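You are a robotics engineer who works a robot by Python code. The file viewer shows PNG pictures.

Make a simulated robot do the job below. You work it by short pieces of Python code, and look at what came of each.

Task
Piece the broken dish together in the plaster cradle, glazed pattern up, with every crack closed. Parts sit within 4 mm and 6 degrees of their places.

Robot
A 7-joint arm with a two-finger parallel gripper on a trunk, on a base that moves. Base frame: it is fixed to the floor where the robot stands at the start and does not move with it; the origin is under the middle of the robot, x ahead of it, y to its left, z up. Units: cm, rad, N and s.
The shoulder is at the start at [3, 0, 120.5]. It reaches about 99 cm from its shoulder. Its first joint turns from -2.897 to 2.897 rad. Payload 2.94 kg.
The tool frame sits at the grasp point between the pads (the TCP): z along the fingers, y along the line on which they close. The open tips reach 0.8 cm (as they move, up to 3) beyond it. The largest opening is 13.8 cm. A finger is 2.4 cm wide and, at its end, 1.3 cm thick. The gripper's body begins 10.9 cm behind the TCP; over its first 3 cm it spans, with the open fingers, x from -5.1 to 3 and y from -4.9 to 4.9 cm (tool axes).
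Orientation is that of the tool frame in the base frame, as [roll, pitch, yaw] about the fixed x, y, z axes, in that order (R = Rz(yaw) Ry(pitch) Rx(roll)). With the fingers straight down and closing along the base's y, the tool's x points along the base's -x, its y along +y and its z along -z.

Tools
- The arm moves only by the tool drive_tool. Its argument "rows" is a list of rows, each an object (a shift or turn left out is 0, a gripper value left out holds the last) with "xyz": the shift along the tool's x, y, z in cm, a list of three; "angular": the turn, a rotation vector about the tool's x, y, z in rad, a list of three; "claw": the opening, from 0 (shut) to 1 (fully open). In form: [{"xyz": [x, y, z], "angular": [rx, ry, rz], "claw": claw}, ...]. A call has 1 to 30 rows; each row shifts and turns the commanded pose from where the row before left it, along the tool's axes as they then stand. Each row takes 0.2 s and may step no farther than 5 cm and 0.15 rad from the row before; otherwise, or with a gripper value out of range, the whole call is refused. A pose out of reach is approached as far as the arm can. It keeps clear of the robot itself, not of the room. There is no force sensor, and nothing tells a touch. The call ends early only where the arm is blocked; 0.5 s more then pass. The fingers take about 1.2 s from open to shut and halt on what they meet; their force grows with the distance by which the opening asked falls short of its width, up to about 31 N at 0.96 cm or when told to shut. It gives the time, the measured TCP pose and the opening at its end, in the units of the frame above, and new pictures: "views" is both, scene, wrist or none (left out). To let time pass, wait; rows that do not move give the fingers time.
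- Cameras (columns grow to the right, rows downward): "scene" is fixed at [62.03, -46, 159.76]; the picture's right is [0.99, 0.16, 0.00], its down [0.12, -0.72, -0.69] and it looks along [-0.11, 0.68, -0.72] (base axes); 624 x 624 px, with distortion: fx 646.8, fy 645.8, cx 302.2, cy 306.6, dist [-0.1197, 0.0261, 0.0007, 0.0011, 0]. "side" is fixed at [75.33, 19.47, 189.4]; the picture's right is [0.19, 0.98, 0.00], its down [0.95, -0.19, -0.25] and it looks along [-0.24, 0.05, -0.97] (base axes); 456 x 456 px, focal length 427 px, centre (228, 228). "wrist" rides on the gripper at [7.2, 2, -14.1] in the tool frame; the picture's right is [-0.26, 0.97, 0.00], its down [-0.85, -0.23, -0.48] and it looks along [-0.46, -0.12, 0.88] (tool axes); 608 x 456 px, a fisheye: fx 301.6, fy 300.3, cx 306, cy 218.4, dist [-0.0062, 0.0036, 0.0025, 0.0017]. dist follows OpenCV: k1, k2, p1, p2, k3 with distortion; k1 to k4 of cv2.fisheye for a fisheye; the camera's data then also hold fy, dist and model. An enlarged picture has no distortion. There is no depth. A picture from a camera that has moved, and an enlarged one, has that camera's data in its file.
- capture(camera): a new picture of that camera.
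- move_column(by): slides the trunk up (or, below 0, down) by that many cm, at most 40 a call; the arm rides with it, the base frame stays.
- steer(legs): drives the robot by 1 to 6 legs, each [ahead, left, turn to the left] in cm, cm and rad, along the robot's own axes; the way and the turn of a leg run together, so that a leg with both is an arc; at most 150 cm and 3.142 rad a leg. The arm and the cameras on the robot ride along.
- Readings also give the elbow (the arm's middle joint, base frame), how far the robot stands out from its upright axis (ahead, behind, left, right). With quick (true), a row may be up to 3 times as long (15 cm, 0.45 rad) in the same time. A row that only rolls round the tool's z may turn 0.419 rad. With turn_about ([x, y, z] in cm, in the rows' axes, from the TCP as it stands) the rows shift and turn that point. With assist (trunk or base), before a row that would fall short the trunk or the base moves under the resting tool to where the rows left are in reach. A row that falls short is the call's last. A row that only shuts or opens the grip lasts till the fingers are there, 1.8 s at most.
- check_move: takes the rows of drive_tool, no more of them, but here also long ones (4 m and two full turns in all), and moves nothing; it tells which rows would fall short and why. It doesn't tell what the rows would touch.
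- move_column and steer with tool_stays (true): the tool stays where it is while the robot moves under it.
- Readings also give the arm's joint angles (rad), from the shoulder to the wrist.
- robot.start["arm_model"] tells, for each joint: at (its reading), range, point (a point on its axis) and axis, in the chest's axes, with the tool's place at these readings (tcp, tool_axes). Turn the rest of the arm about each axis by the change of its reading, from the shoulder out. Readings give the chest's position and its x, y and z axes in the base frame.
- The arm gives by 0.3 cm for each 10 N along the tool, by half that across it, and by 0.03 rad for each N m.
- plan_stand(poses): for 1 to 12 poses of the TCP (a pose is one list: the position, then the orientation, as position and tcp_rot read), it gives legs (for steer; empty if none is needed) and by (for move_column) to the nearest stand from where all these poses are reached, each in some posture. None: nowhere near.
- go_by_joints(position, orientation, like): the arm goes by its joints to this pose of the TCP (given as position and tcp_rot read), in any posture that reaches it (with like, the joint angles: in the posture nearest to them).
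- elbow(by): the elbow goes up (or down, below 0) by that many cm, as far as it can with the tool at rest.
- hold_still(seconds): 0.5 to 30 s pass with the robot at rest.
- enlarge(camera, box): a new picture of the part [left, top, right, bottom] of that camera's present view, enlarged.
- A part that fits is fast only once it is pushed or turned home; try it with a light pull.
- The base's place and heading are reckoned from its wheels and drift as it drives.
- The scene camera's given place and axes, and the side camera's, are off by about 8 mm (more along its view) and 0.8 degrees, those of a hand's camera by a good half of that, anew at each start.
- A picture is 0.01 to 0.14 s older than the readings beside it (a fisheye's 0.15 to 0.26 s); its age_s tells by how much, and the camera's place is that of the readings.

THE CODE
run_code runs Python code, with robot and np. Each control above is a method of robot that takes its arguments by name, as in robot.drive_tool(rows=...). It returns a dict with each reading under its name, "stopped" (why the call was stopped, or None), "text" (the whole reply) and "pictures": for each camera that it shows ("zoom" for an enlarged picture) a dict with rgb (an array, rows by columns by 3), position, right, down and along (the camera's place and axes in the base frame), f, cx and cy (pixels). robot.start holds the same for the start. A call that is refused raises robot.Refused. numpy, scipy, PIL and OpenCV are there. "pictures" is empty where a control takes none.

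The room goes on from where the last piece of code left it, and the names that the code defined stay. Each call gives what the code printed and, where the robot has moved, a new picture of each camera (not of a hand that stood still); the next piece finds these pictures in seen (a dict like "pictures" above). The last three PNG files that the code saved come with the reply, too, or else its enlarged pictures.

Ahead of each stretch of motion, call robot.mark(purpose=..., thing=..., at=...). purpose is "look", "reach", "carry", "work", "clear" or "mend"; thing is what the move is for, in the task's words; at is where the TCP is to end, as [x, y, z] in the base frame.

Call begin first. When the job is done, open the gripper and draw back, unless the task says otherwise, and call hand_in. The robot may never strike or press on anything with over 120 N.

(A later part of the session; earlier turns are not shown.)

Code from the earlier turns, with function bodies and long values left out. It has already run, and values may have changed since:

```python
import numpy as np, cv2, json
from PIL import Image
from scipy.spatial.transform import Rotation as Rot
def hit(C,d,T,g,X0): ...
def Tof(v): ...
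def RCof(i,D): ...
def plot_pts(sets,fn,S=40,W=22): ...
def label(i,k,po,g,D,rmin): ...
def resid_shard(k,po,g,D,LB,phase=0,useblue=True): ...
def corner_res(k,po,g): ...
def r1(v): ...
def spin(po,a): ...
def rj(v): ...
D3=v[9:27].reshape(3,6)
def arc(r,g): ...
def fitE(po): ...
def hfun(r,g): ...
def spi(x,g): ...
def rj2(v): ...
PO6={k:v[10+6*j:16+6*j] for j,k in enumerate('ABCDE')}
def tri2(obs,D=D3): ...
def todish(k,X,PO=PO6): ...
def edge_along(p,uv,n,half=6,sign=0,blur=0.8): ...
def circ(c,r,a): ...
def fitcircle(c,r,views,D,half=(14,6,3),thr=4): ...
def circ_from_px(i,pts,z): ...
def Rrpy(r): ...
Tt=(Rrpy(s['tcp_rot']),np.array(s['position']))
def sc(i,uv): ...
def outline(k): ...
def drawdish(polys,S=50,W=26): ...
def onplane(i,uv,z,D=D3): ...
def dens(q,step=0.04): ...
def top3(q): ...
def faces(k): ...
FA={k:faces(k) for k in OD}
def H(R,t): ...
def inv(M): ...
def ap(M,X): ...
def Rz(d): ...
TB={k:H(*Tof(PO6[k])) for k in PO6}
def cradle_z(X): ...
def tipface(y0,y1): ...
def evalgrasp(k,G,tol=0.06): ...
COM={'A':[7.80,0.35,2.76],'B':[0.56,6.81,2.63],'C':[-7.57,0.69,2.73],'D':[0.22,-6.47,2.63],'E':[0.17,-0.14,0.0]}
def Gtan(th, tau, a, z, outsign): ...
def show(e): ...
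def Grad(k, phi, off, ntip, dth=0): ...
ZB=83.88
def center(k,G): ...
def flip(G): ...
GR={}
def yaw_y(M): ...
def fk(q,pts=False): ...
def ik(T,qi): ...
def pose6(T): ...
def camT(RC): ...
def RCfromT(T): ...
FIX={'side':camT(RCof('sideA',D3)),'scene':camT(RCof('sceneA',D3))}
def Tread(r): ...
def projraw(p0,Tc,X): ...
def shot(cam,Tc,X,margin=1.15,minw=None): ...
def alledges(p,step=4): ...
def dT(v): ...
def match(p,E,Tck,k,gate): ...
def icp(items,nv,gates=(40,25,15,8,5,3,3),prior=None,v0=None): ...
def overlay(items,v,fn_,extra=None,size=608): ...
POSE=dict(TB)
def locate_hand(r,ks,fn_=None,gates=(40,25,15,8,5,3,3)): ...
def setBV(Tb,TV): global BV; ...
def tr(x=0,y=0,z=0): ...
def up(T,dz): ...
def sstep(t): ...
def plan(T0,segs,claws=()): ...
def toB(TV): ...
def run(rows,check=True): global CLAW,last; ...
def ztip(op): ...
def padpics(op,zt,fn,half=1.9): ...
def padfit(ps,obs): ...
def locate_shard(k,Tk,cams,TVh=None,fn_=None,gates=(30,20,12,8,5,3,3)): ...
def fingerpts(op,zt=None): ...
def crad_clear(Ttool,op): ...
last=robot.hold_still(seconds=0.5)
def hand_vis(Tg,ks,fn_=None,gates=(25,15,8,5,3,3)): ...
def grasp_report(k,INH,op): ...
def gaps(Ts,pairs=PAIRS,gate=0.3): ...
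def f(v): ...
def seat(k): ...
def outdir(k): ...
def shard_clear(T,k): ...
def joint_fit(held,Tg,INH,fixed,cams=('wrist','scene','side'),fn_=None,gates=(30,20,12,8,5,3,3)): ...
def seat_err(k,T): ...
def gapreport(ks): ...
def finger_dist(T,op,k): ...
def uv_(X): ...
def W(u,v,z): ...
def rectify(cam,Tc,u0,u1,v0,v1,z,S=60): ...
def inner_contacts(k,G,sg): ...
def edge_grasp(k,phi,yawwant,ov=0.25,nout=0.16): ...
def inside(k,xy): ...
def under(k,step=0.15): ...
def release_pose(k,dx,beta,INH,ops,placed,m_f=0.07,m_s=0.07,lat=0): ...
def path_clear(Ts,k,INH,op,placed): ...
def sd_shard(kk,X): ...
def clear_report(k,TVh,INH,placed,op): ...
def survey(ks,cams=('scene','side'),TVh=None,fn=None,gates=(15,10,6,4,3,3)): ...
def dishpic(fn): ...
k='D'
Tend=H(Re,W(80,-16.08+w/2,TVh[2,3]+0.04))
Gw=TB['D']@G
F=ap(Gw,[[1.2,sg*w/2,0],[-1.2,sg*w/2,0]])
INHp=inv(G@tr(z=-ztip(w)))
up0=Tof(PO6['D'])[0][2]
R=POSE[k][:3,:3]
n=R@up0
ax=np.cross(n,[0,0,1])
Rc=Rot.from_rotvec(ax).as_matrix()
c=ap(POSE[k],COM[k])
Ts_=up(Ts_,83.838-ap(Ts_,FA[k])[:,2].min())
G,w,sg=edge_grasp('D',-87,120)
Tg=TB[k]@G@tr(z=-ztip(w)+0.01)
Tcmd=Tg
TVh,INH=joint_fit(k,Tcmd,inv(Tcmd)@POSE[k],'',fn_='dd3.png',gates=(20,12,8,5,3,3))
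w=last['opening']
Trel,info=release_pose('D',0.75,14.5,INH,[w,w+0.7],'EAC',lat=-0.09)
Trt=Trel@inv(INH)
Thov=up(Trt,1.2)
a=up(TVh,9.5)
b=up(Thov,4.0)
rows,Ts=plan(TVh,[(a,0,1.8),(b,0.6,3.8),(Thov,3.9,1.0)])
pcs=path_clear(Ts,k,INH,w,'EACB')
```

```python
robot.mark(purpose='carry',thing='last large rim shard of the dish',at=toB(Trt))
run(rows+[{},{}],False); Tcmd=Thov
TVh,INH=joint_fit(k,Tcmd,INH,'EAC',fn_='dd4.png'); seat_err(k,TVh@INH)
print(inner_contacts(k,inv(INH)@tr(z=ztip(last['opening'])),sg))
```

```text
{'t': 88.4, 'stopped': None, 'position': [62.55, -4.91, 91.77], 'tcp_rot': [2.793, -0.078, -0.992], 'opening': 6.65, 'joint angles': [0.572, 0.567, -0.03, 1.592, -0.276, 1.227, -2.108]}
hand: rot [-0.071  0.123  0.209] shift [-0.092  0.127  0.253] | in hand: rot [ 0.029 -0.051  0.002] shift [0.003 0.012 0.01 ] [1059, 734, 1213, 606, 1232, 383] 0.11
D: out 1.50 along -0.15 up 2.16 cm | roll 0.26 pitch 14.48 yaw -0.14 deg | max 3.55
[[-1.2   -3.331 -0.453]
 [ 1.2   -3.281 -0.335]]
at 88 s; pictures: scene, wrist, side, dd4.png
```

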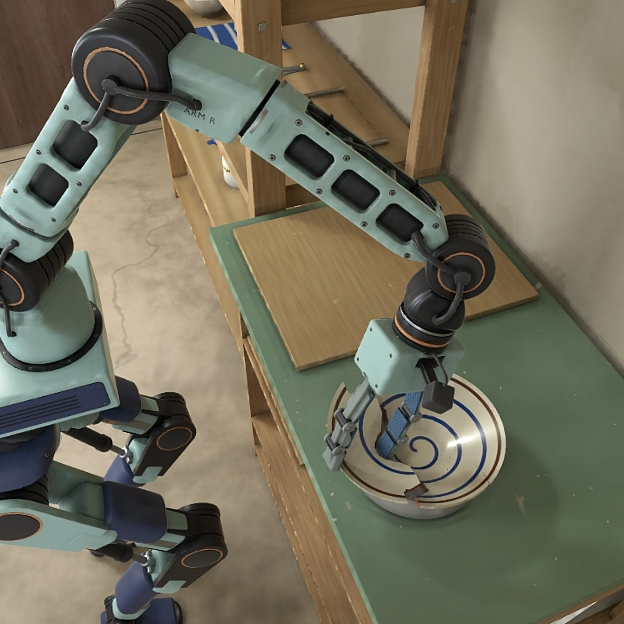

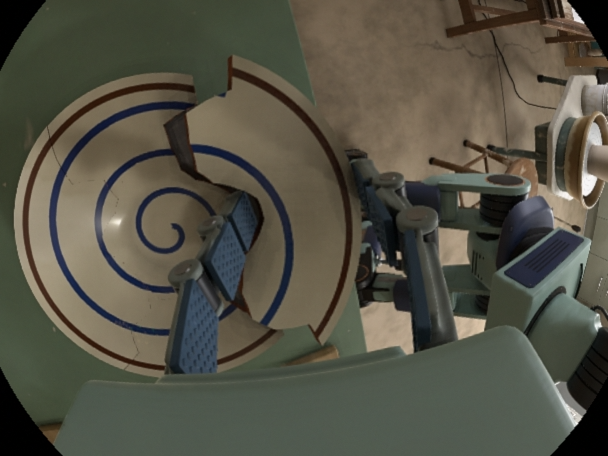

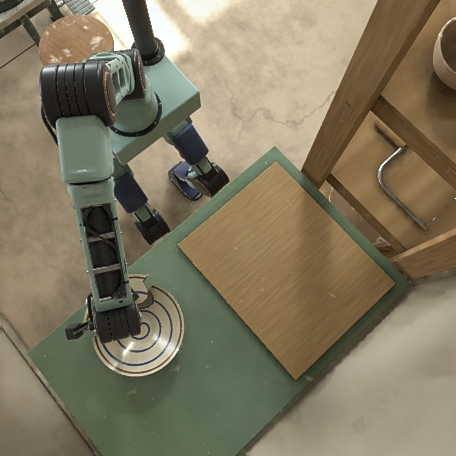

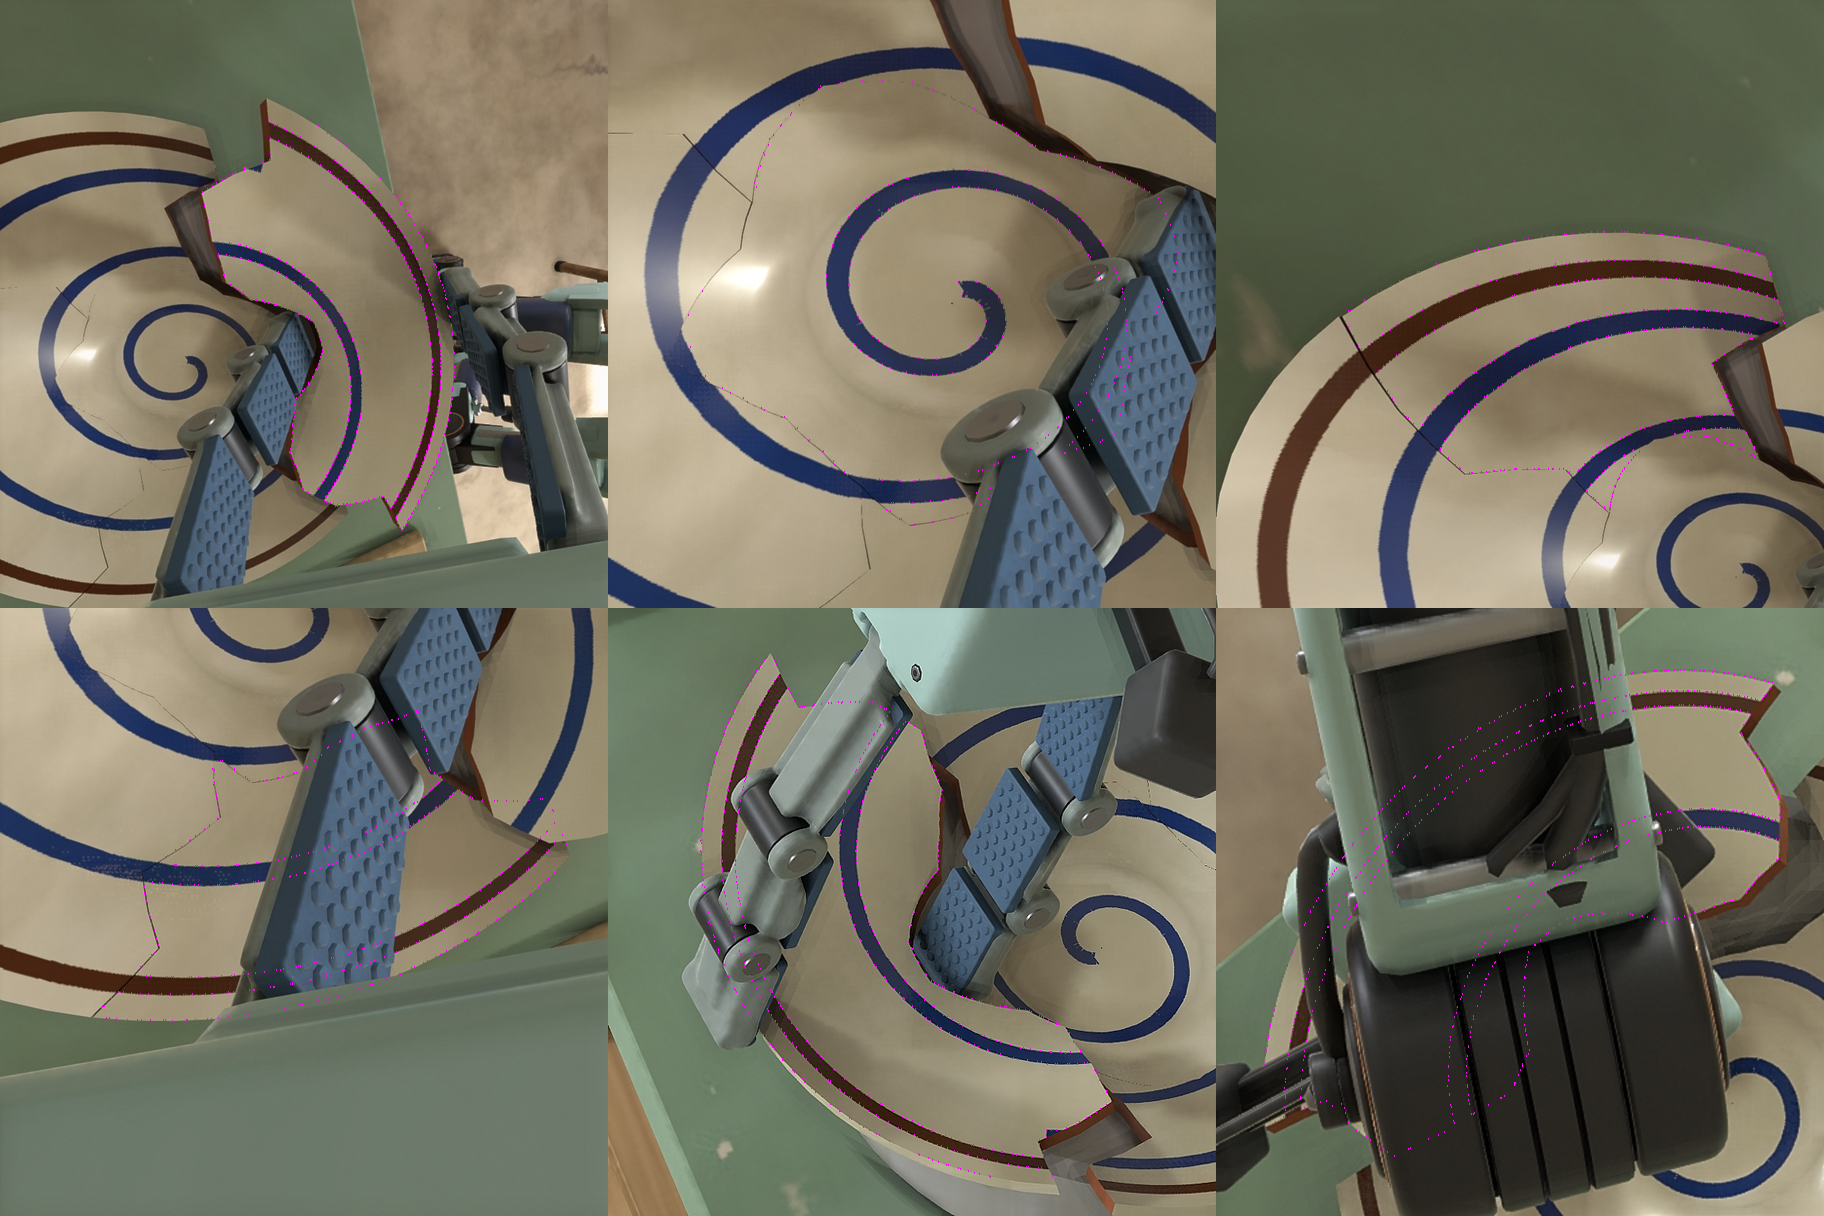

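```python
Trel,info=release_pose('D',0.72,15.5,INH,[w,w+0.7],'EAC',lat=-0.10,m_f=0.05); print(info)
Trt=Trel@inv(INH)
rows,Ts=plan(TVh,[(up(Trt,0.55),0,0.6),(Trt,0.3,0.7)])
robot.mark(purpose='carry',thing='last large rim shard of the dish',at=toB(Trt))
run(rows+[{},{}],False); Tcmd=Trt
TVh,INH=joint_fit(k,Tcmd,INH,'EAC',fn_=None,gates=(12,8,5,3,3)); seat_err(k,TVh@INH); seat_err(k,Trel)
clear_report(k,TVh,INH,'EAC',w); dishpic('d3.png')
```

```text
{'dz': np.float64(1.69), 'finger': 0.06, 'cradle': 0.25, 'com_r': 7.77, 'com_drop': 0.3, 'plan': [0.36, 0.17, 0.19], 'solid': [0.54, 0.53, 0.44]}
5 rows, max step 0.33 cm 0.009 rad
{'t': 89.9, 'stopped': None, 'position': [62.65, -4.86, 90.85], 'tcp_rot': [2.808, -0.077, -0.992], 'opening': 6.65, 'joint angles': [0.578, 0.576, -0.026, 1.606, -0.271, 1.19, -2.107]}
hand: rot [-0.043  0.038  0.226] shift [-0.029 -0.001 -0.052] | in hand: rot [-0.085  0.024  0.005] shift [ 0.001 -0.008 -0.013] [1074, 718, 1096, 544, 1247, 386] 0.11
D: out 1.28 along -0.13 up 1.10 cm | roll 0.11 pitch 15.39 yaw -0.18 deg | max 2.58
D: out 1.30 along -0.10 up 1.07 cm | roll -0.00 pitch 15.50 yaw -0.00 deg | max 2.59
plan [0.35, 0.2, 0.16] finger [0.07, 3.03, 4.08] cradle 0.28
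at 90 s; pictures: scene, wrist, side, d3.png
```

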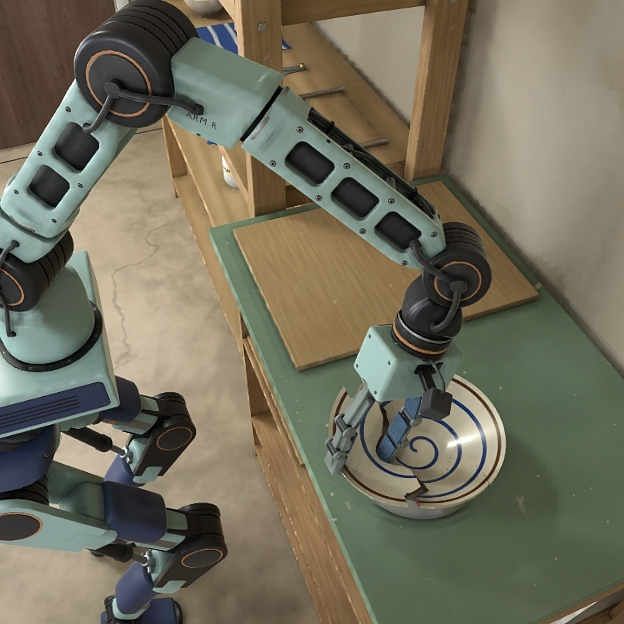

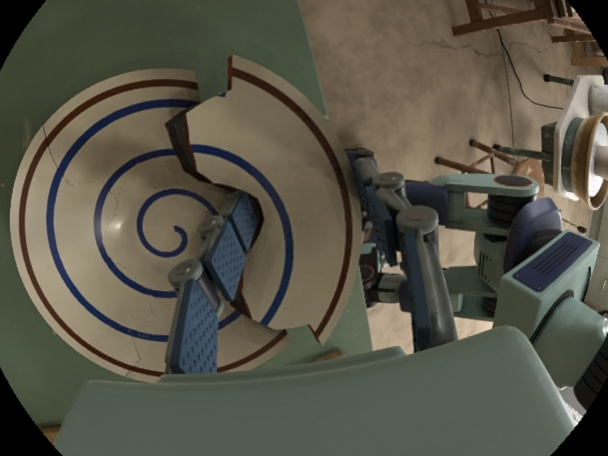

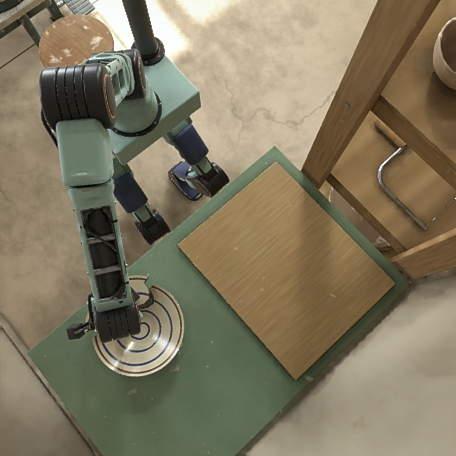

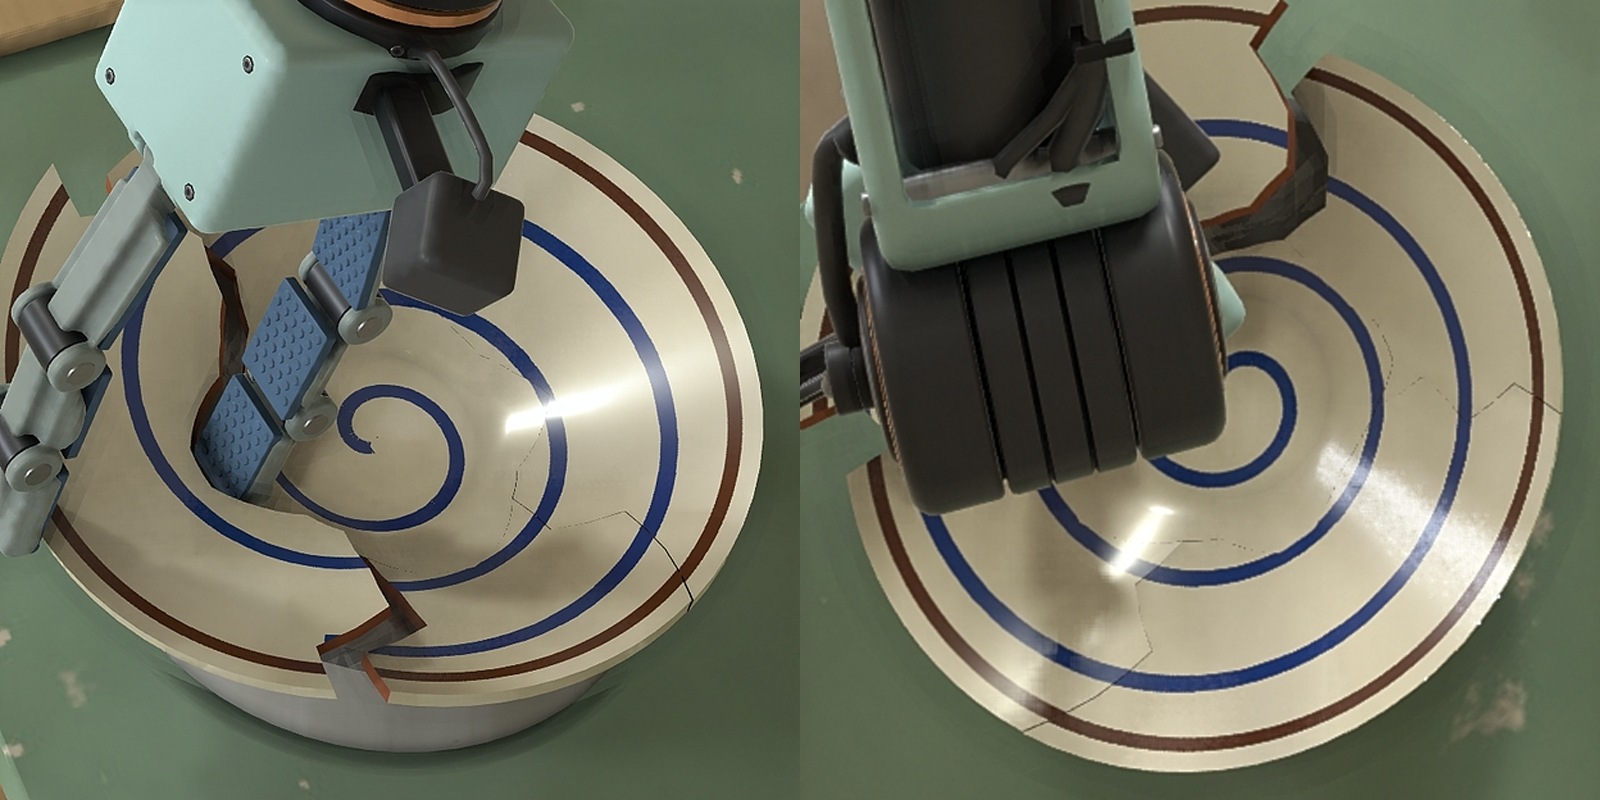

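```python
robot.mark(purpose='clear',thing='last large rim shard of the dish',at=toB(TVh))
run([{'claw':0.49},{'claw':0.535},{},{},{}],False)
POSE['D']=seat('D'); survey('DBEAC',cams=('scene','side','wrist'),TVh=TVh,gates=(25,15,10,6,4,3)); dishpic('d4.png')
```

```text
{'t': 91.3, 'stopped': None, 'position': [62.65, -4.86, 90.85], 'tcp_rot': [2.808, -0.077, -0.994], 'opening': 7.41, 'joint angles': [0.578, 0.578, -0.026, 1.606, -0.271, 1.19, -2.107]}
shard fit D rot deg [0.043 0.049 0.01 ] shift [-0.041  0.052 -0.031] [850, 332, 942] 0.12
shard fit B rot deg [ 0.082 -0.013  0.116] shift [ 0.001  0.001 -0.001] [1298, 1184, 726] 0.12
shard fit E rot deg [-0.072  0.086  0.198] shift [-0.003  0.012 -0.018] [612, 403, 658] 0.29
shard fit A rot deg [-0.164  0.2    0.53 ] shift [0.036 0.061 0.018] [980, 571, 1086] 0.1
shard fit C rot deg [-0.138 -0.047 -0.099] shift [-0.006  0.002  0.04 ] [82, 688, 530] 0.17
D: out -0.05 along -0.04 up -0.03 cm | roll -0.05 pitch 0.04 yaw 0.01 deg | max 0.08
B: out -0.08 along 0.03 up -0.05 cm | roll -0.07 pitch 0.23 yaw 0.05 deg | max 0.11
E: out -0.03 along -0.03 up -0.01 cm | roll -0.25 pitch 0.04 yaw -0.15 deg | max 0.06
A: out -0.09 along 0.03 up -0.06 cm | roll -0.31 pitch 0.14 yaw 0.28 deg | max 0.14
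C: out -0.01 along 0.01 up -0.02 cm | roll 0.28 pitch 0.37 yaw 0.02 deg | max 0.06
{'AB': (-0.03, -0.25, -0.0, 0.04), 'BC': (-0.01, -0.05, 0.02, 0.02), 'CD': (-0.01, -0.06, 0.04, -0.03), 'DA': (0.01, -0.05, 0.04, -0.0), 'AE': (0.03, -0.1, 0.11, -0.01), 'BE': (-0.01, -0.1, 0.11, -0.01), 'CE': (0.01, -0.06, 0.04, -0.03), 'DE': (0.01, -0.06, 0.06, 0.0)}
at 91 s; pictures: scene, wrist, side, d4.png
```

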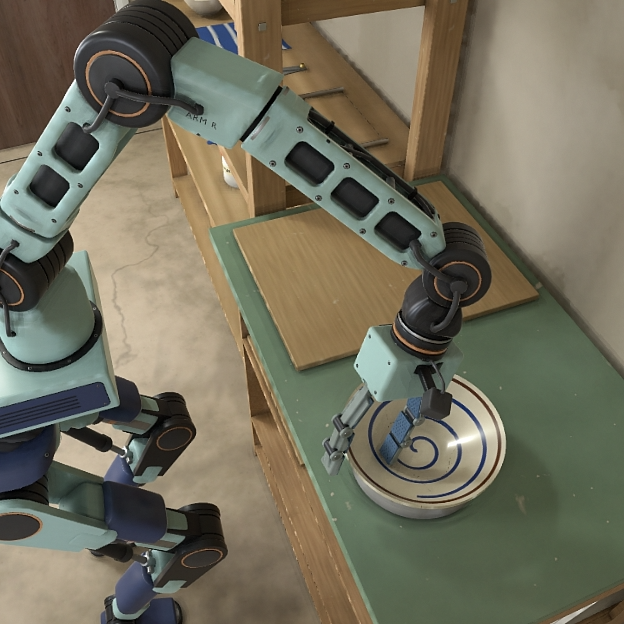

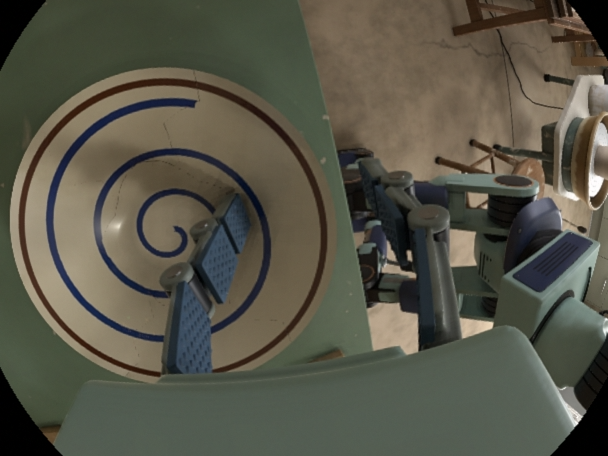

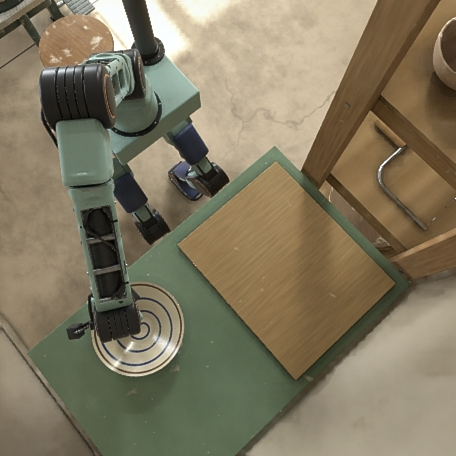

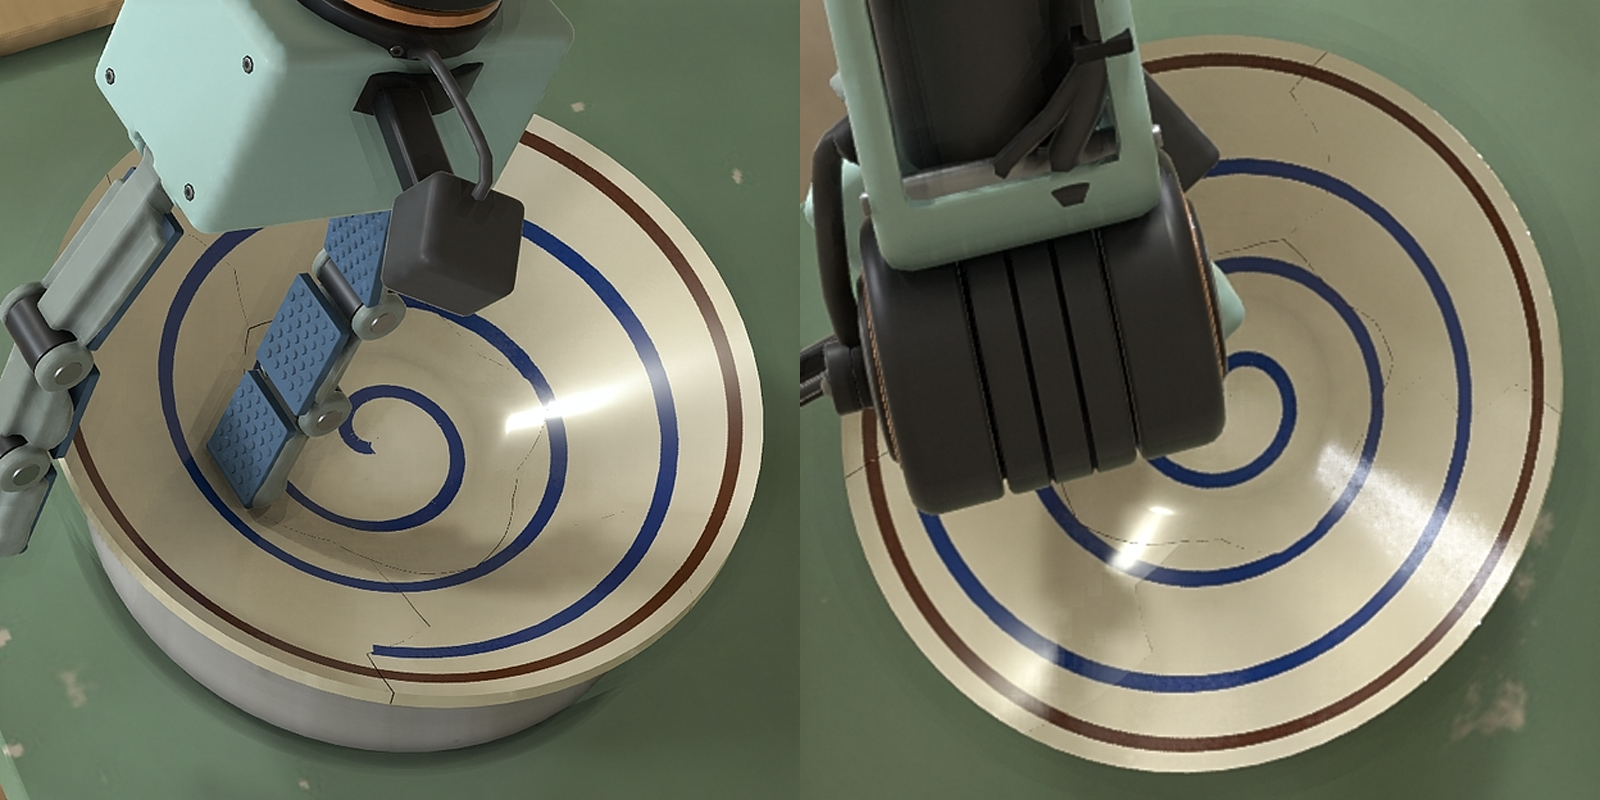

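```python
a=up(TVh,9.0); b=H(Rz(yaw_y(TVh)-90)@Tt[0],[52,10,107])
rows,Ts=plan(TVh,[(a,0,1.2),(b,0.6,2.0)],[(1.0,0.8,1.2)])
print([round(float(min(sd_shard(kk,ap(T,fingerpts(7.4 if j<4 else 13.8,2.8)))[0].min() for kk in 'ABCDE')),1) for j,T in enumerate(Ts)])
robot.mark(purpose='clear',thing='pieced dish in the plaster cradle',at=toB(b))
run(rows+[{},{}])
survey('ABCDE'); dishpic('d5.png')
print('cradle',fitcircle([69.806,-0.256,87.654],9.007,[],D3) if False else '')
```

```text
13 rows, max step 3.03 cm 0.053 rad
[0.5, 1.7, 3.5, 5.6, 8.0, 8.6, 8.4, 8.3, 9.5, 10.7, 11.6, 12.3, 12.5]
check: every row is in reach
{'t': 94.8, 'stopped': None, 'position': [52.0, 9.69, 107.23], 'tcp_rot': [-3.131, 0.001, -1.015], 'opening': 13.81, 'joint angles': [0.386, -0.058, -0.038, 1.93, 0.005, 1.262, -2.051]}
shard fit A rot deg [ 0.023 -0.015  0.029] shift [0.002 0.005 0.004] [986, 558] 0.09
shard fit B rot deg [-0.004 -0.027  0.014] shift [-0.001 -0.    -0.   ] [1497, 1178] 0.13
shard fit C rot deg [ 0.045 -0.038 -0.105] shift [ 0.002  0.008 -0.035] [1163, 688] 0.17
shard fit D rot deg [ 0.096 -0.099  0.011] shift [-0.     0.003 -0.02 ] [1211, 1110] 0.11
shard fit E rot deg [-0.078 -0.206  0.16 ] shift [ 0.017 -0.005  0.014] [963, 586] 0.14
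A: out -0.08 along 0.03 up -0.06 cm | roll -0.28 pitch 0.12 yaw 0.31 deg | max 0.14
B: out -0.08 along 0.04 up -0.05 cm | roll -0.10 pitch 0.23 yaw 0.06 deg | max 0.11
C: out -0.01 along 0.00 up -0.06 cm | roll 0.23 pitch 0.40 yaw -0.09 deg | max 0.09
D: out -0.06 along -0.04 up -0.05 cm | roll 0.06 pitch 0.14 yaw 0.02 deg | max 0.09
E: out -0.02 along -0.03 up 0.00 cm | roll -0.18 pitch -0.17 yaw 0.01 deg | max 0.04
{'AB': (-0.03, -0.25, -0.0, 0.04), 'BC': (-0.02, -0.05, 0.01, -0.01), 'CD': (-0.01, -0.05, 0.04, -0.02), 'DA': (0.01, -0.04, 0.05, 0.0), 'AE': (0.02, -0.11, 0.1, 0.02), 'BE': (-0.0, -0.09, 0.11, -0.0), 'CE': (0.01, -0.04, 0.06, 0.0), 'DE': (0.0, -0.06, 0.04, 0.04)}
cradle
at 95 s; pictures: scene, wrist, side, d5.png
```

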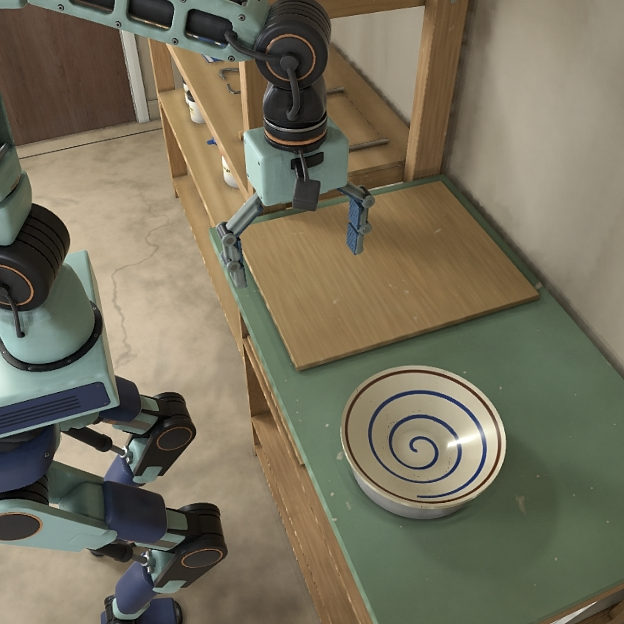

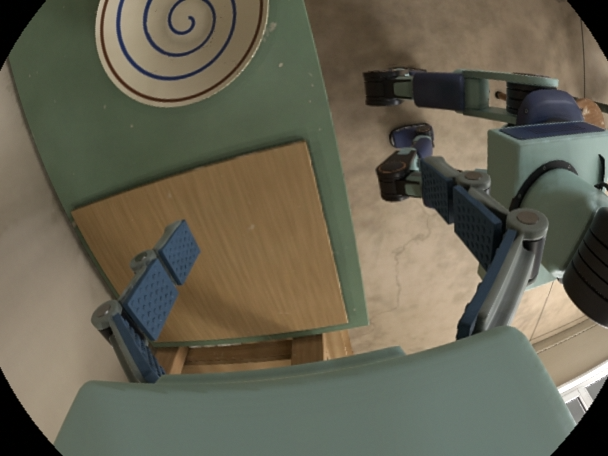

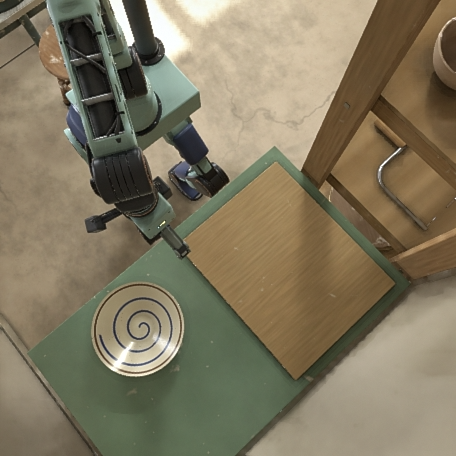

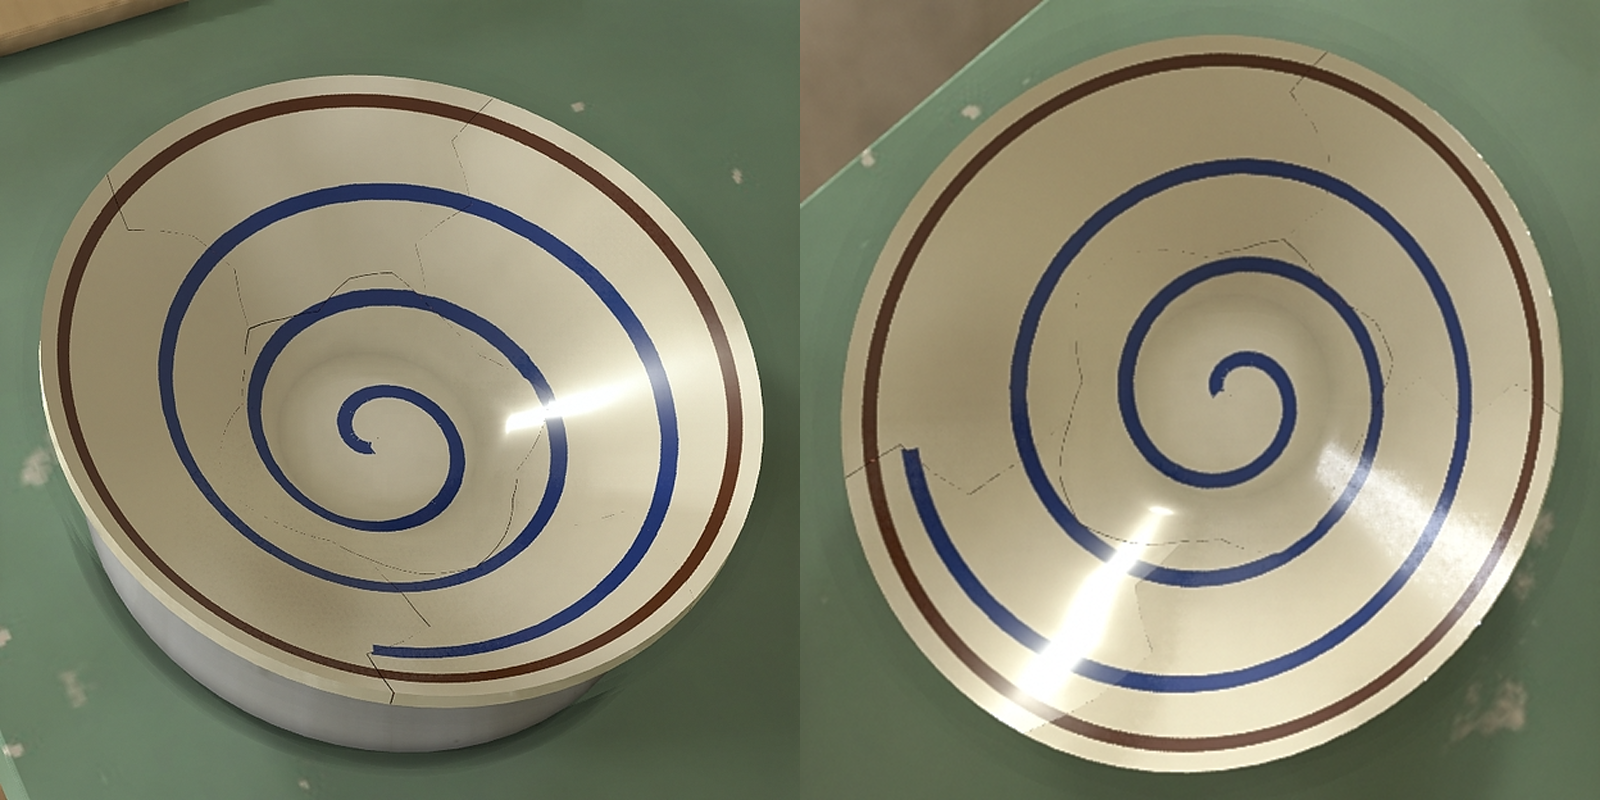

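Request:
hand_in()

```text
Handed in.
```

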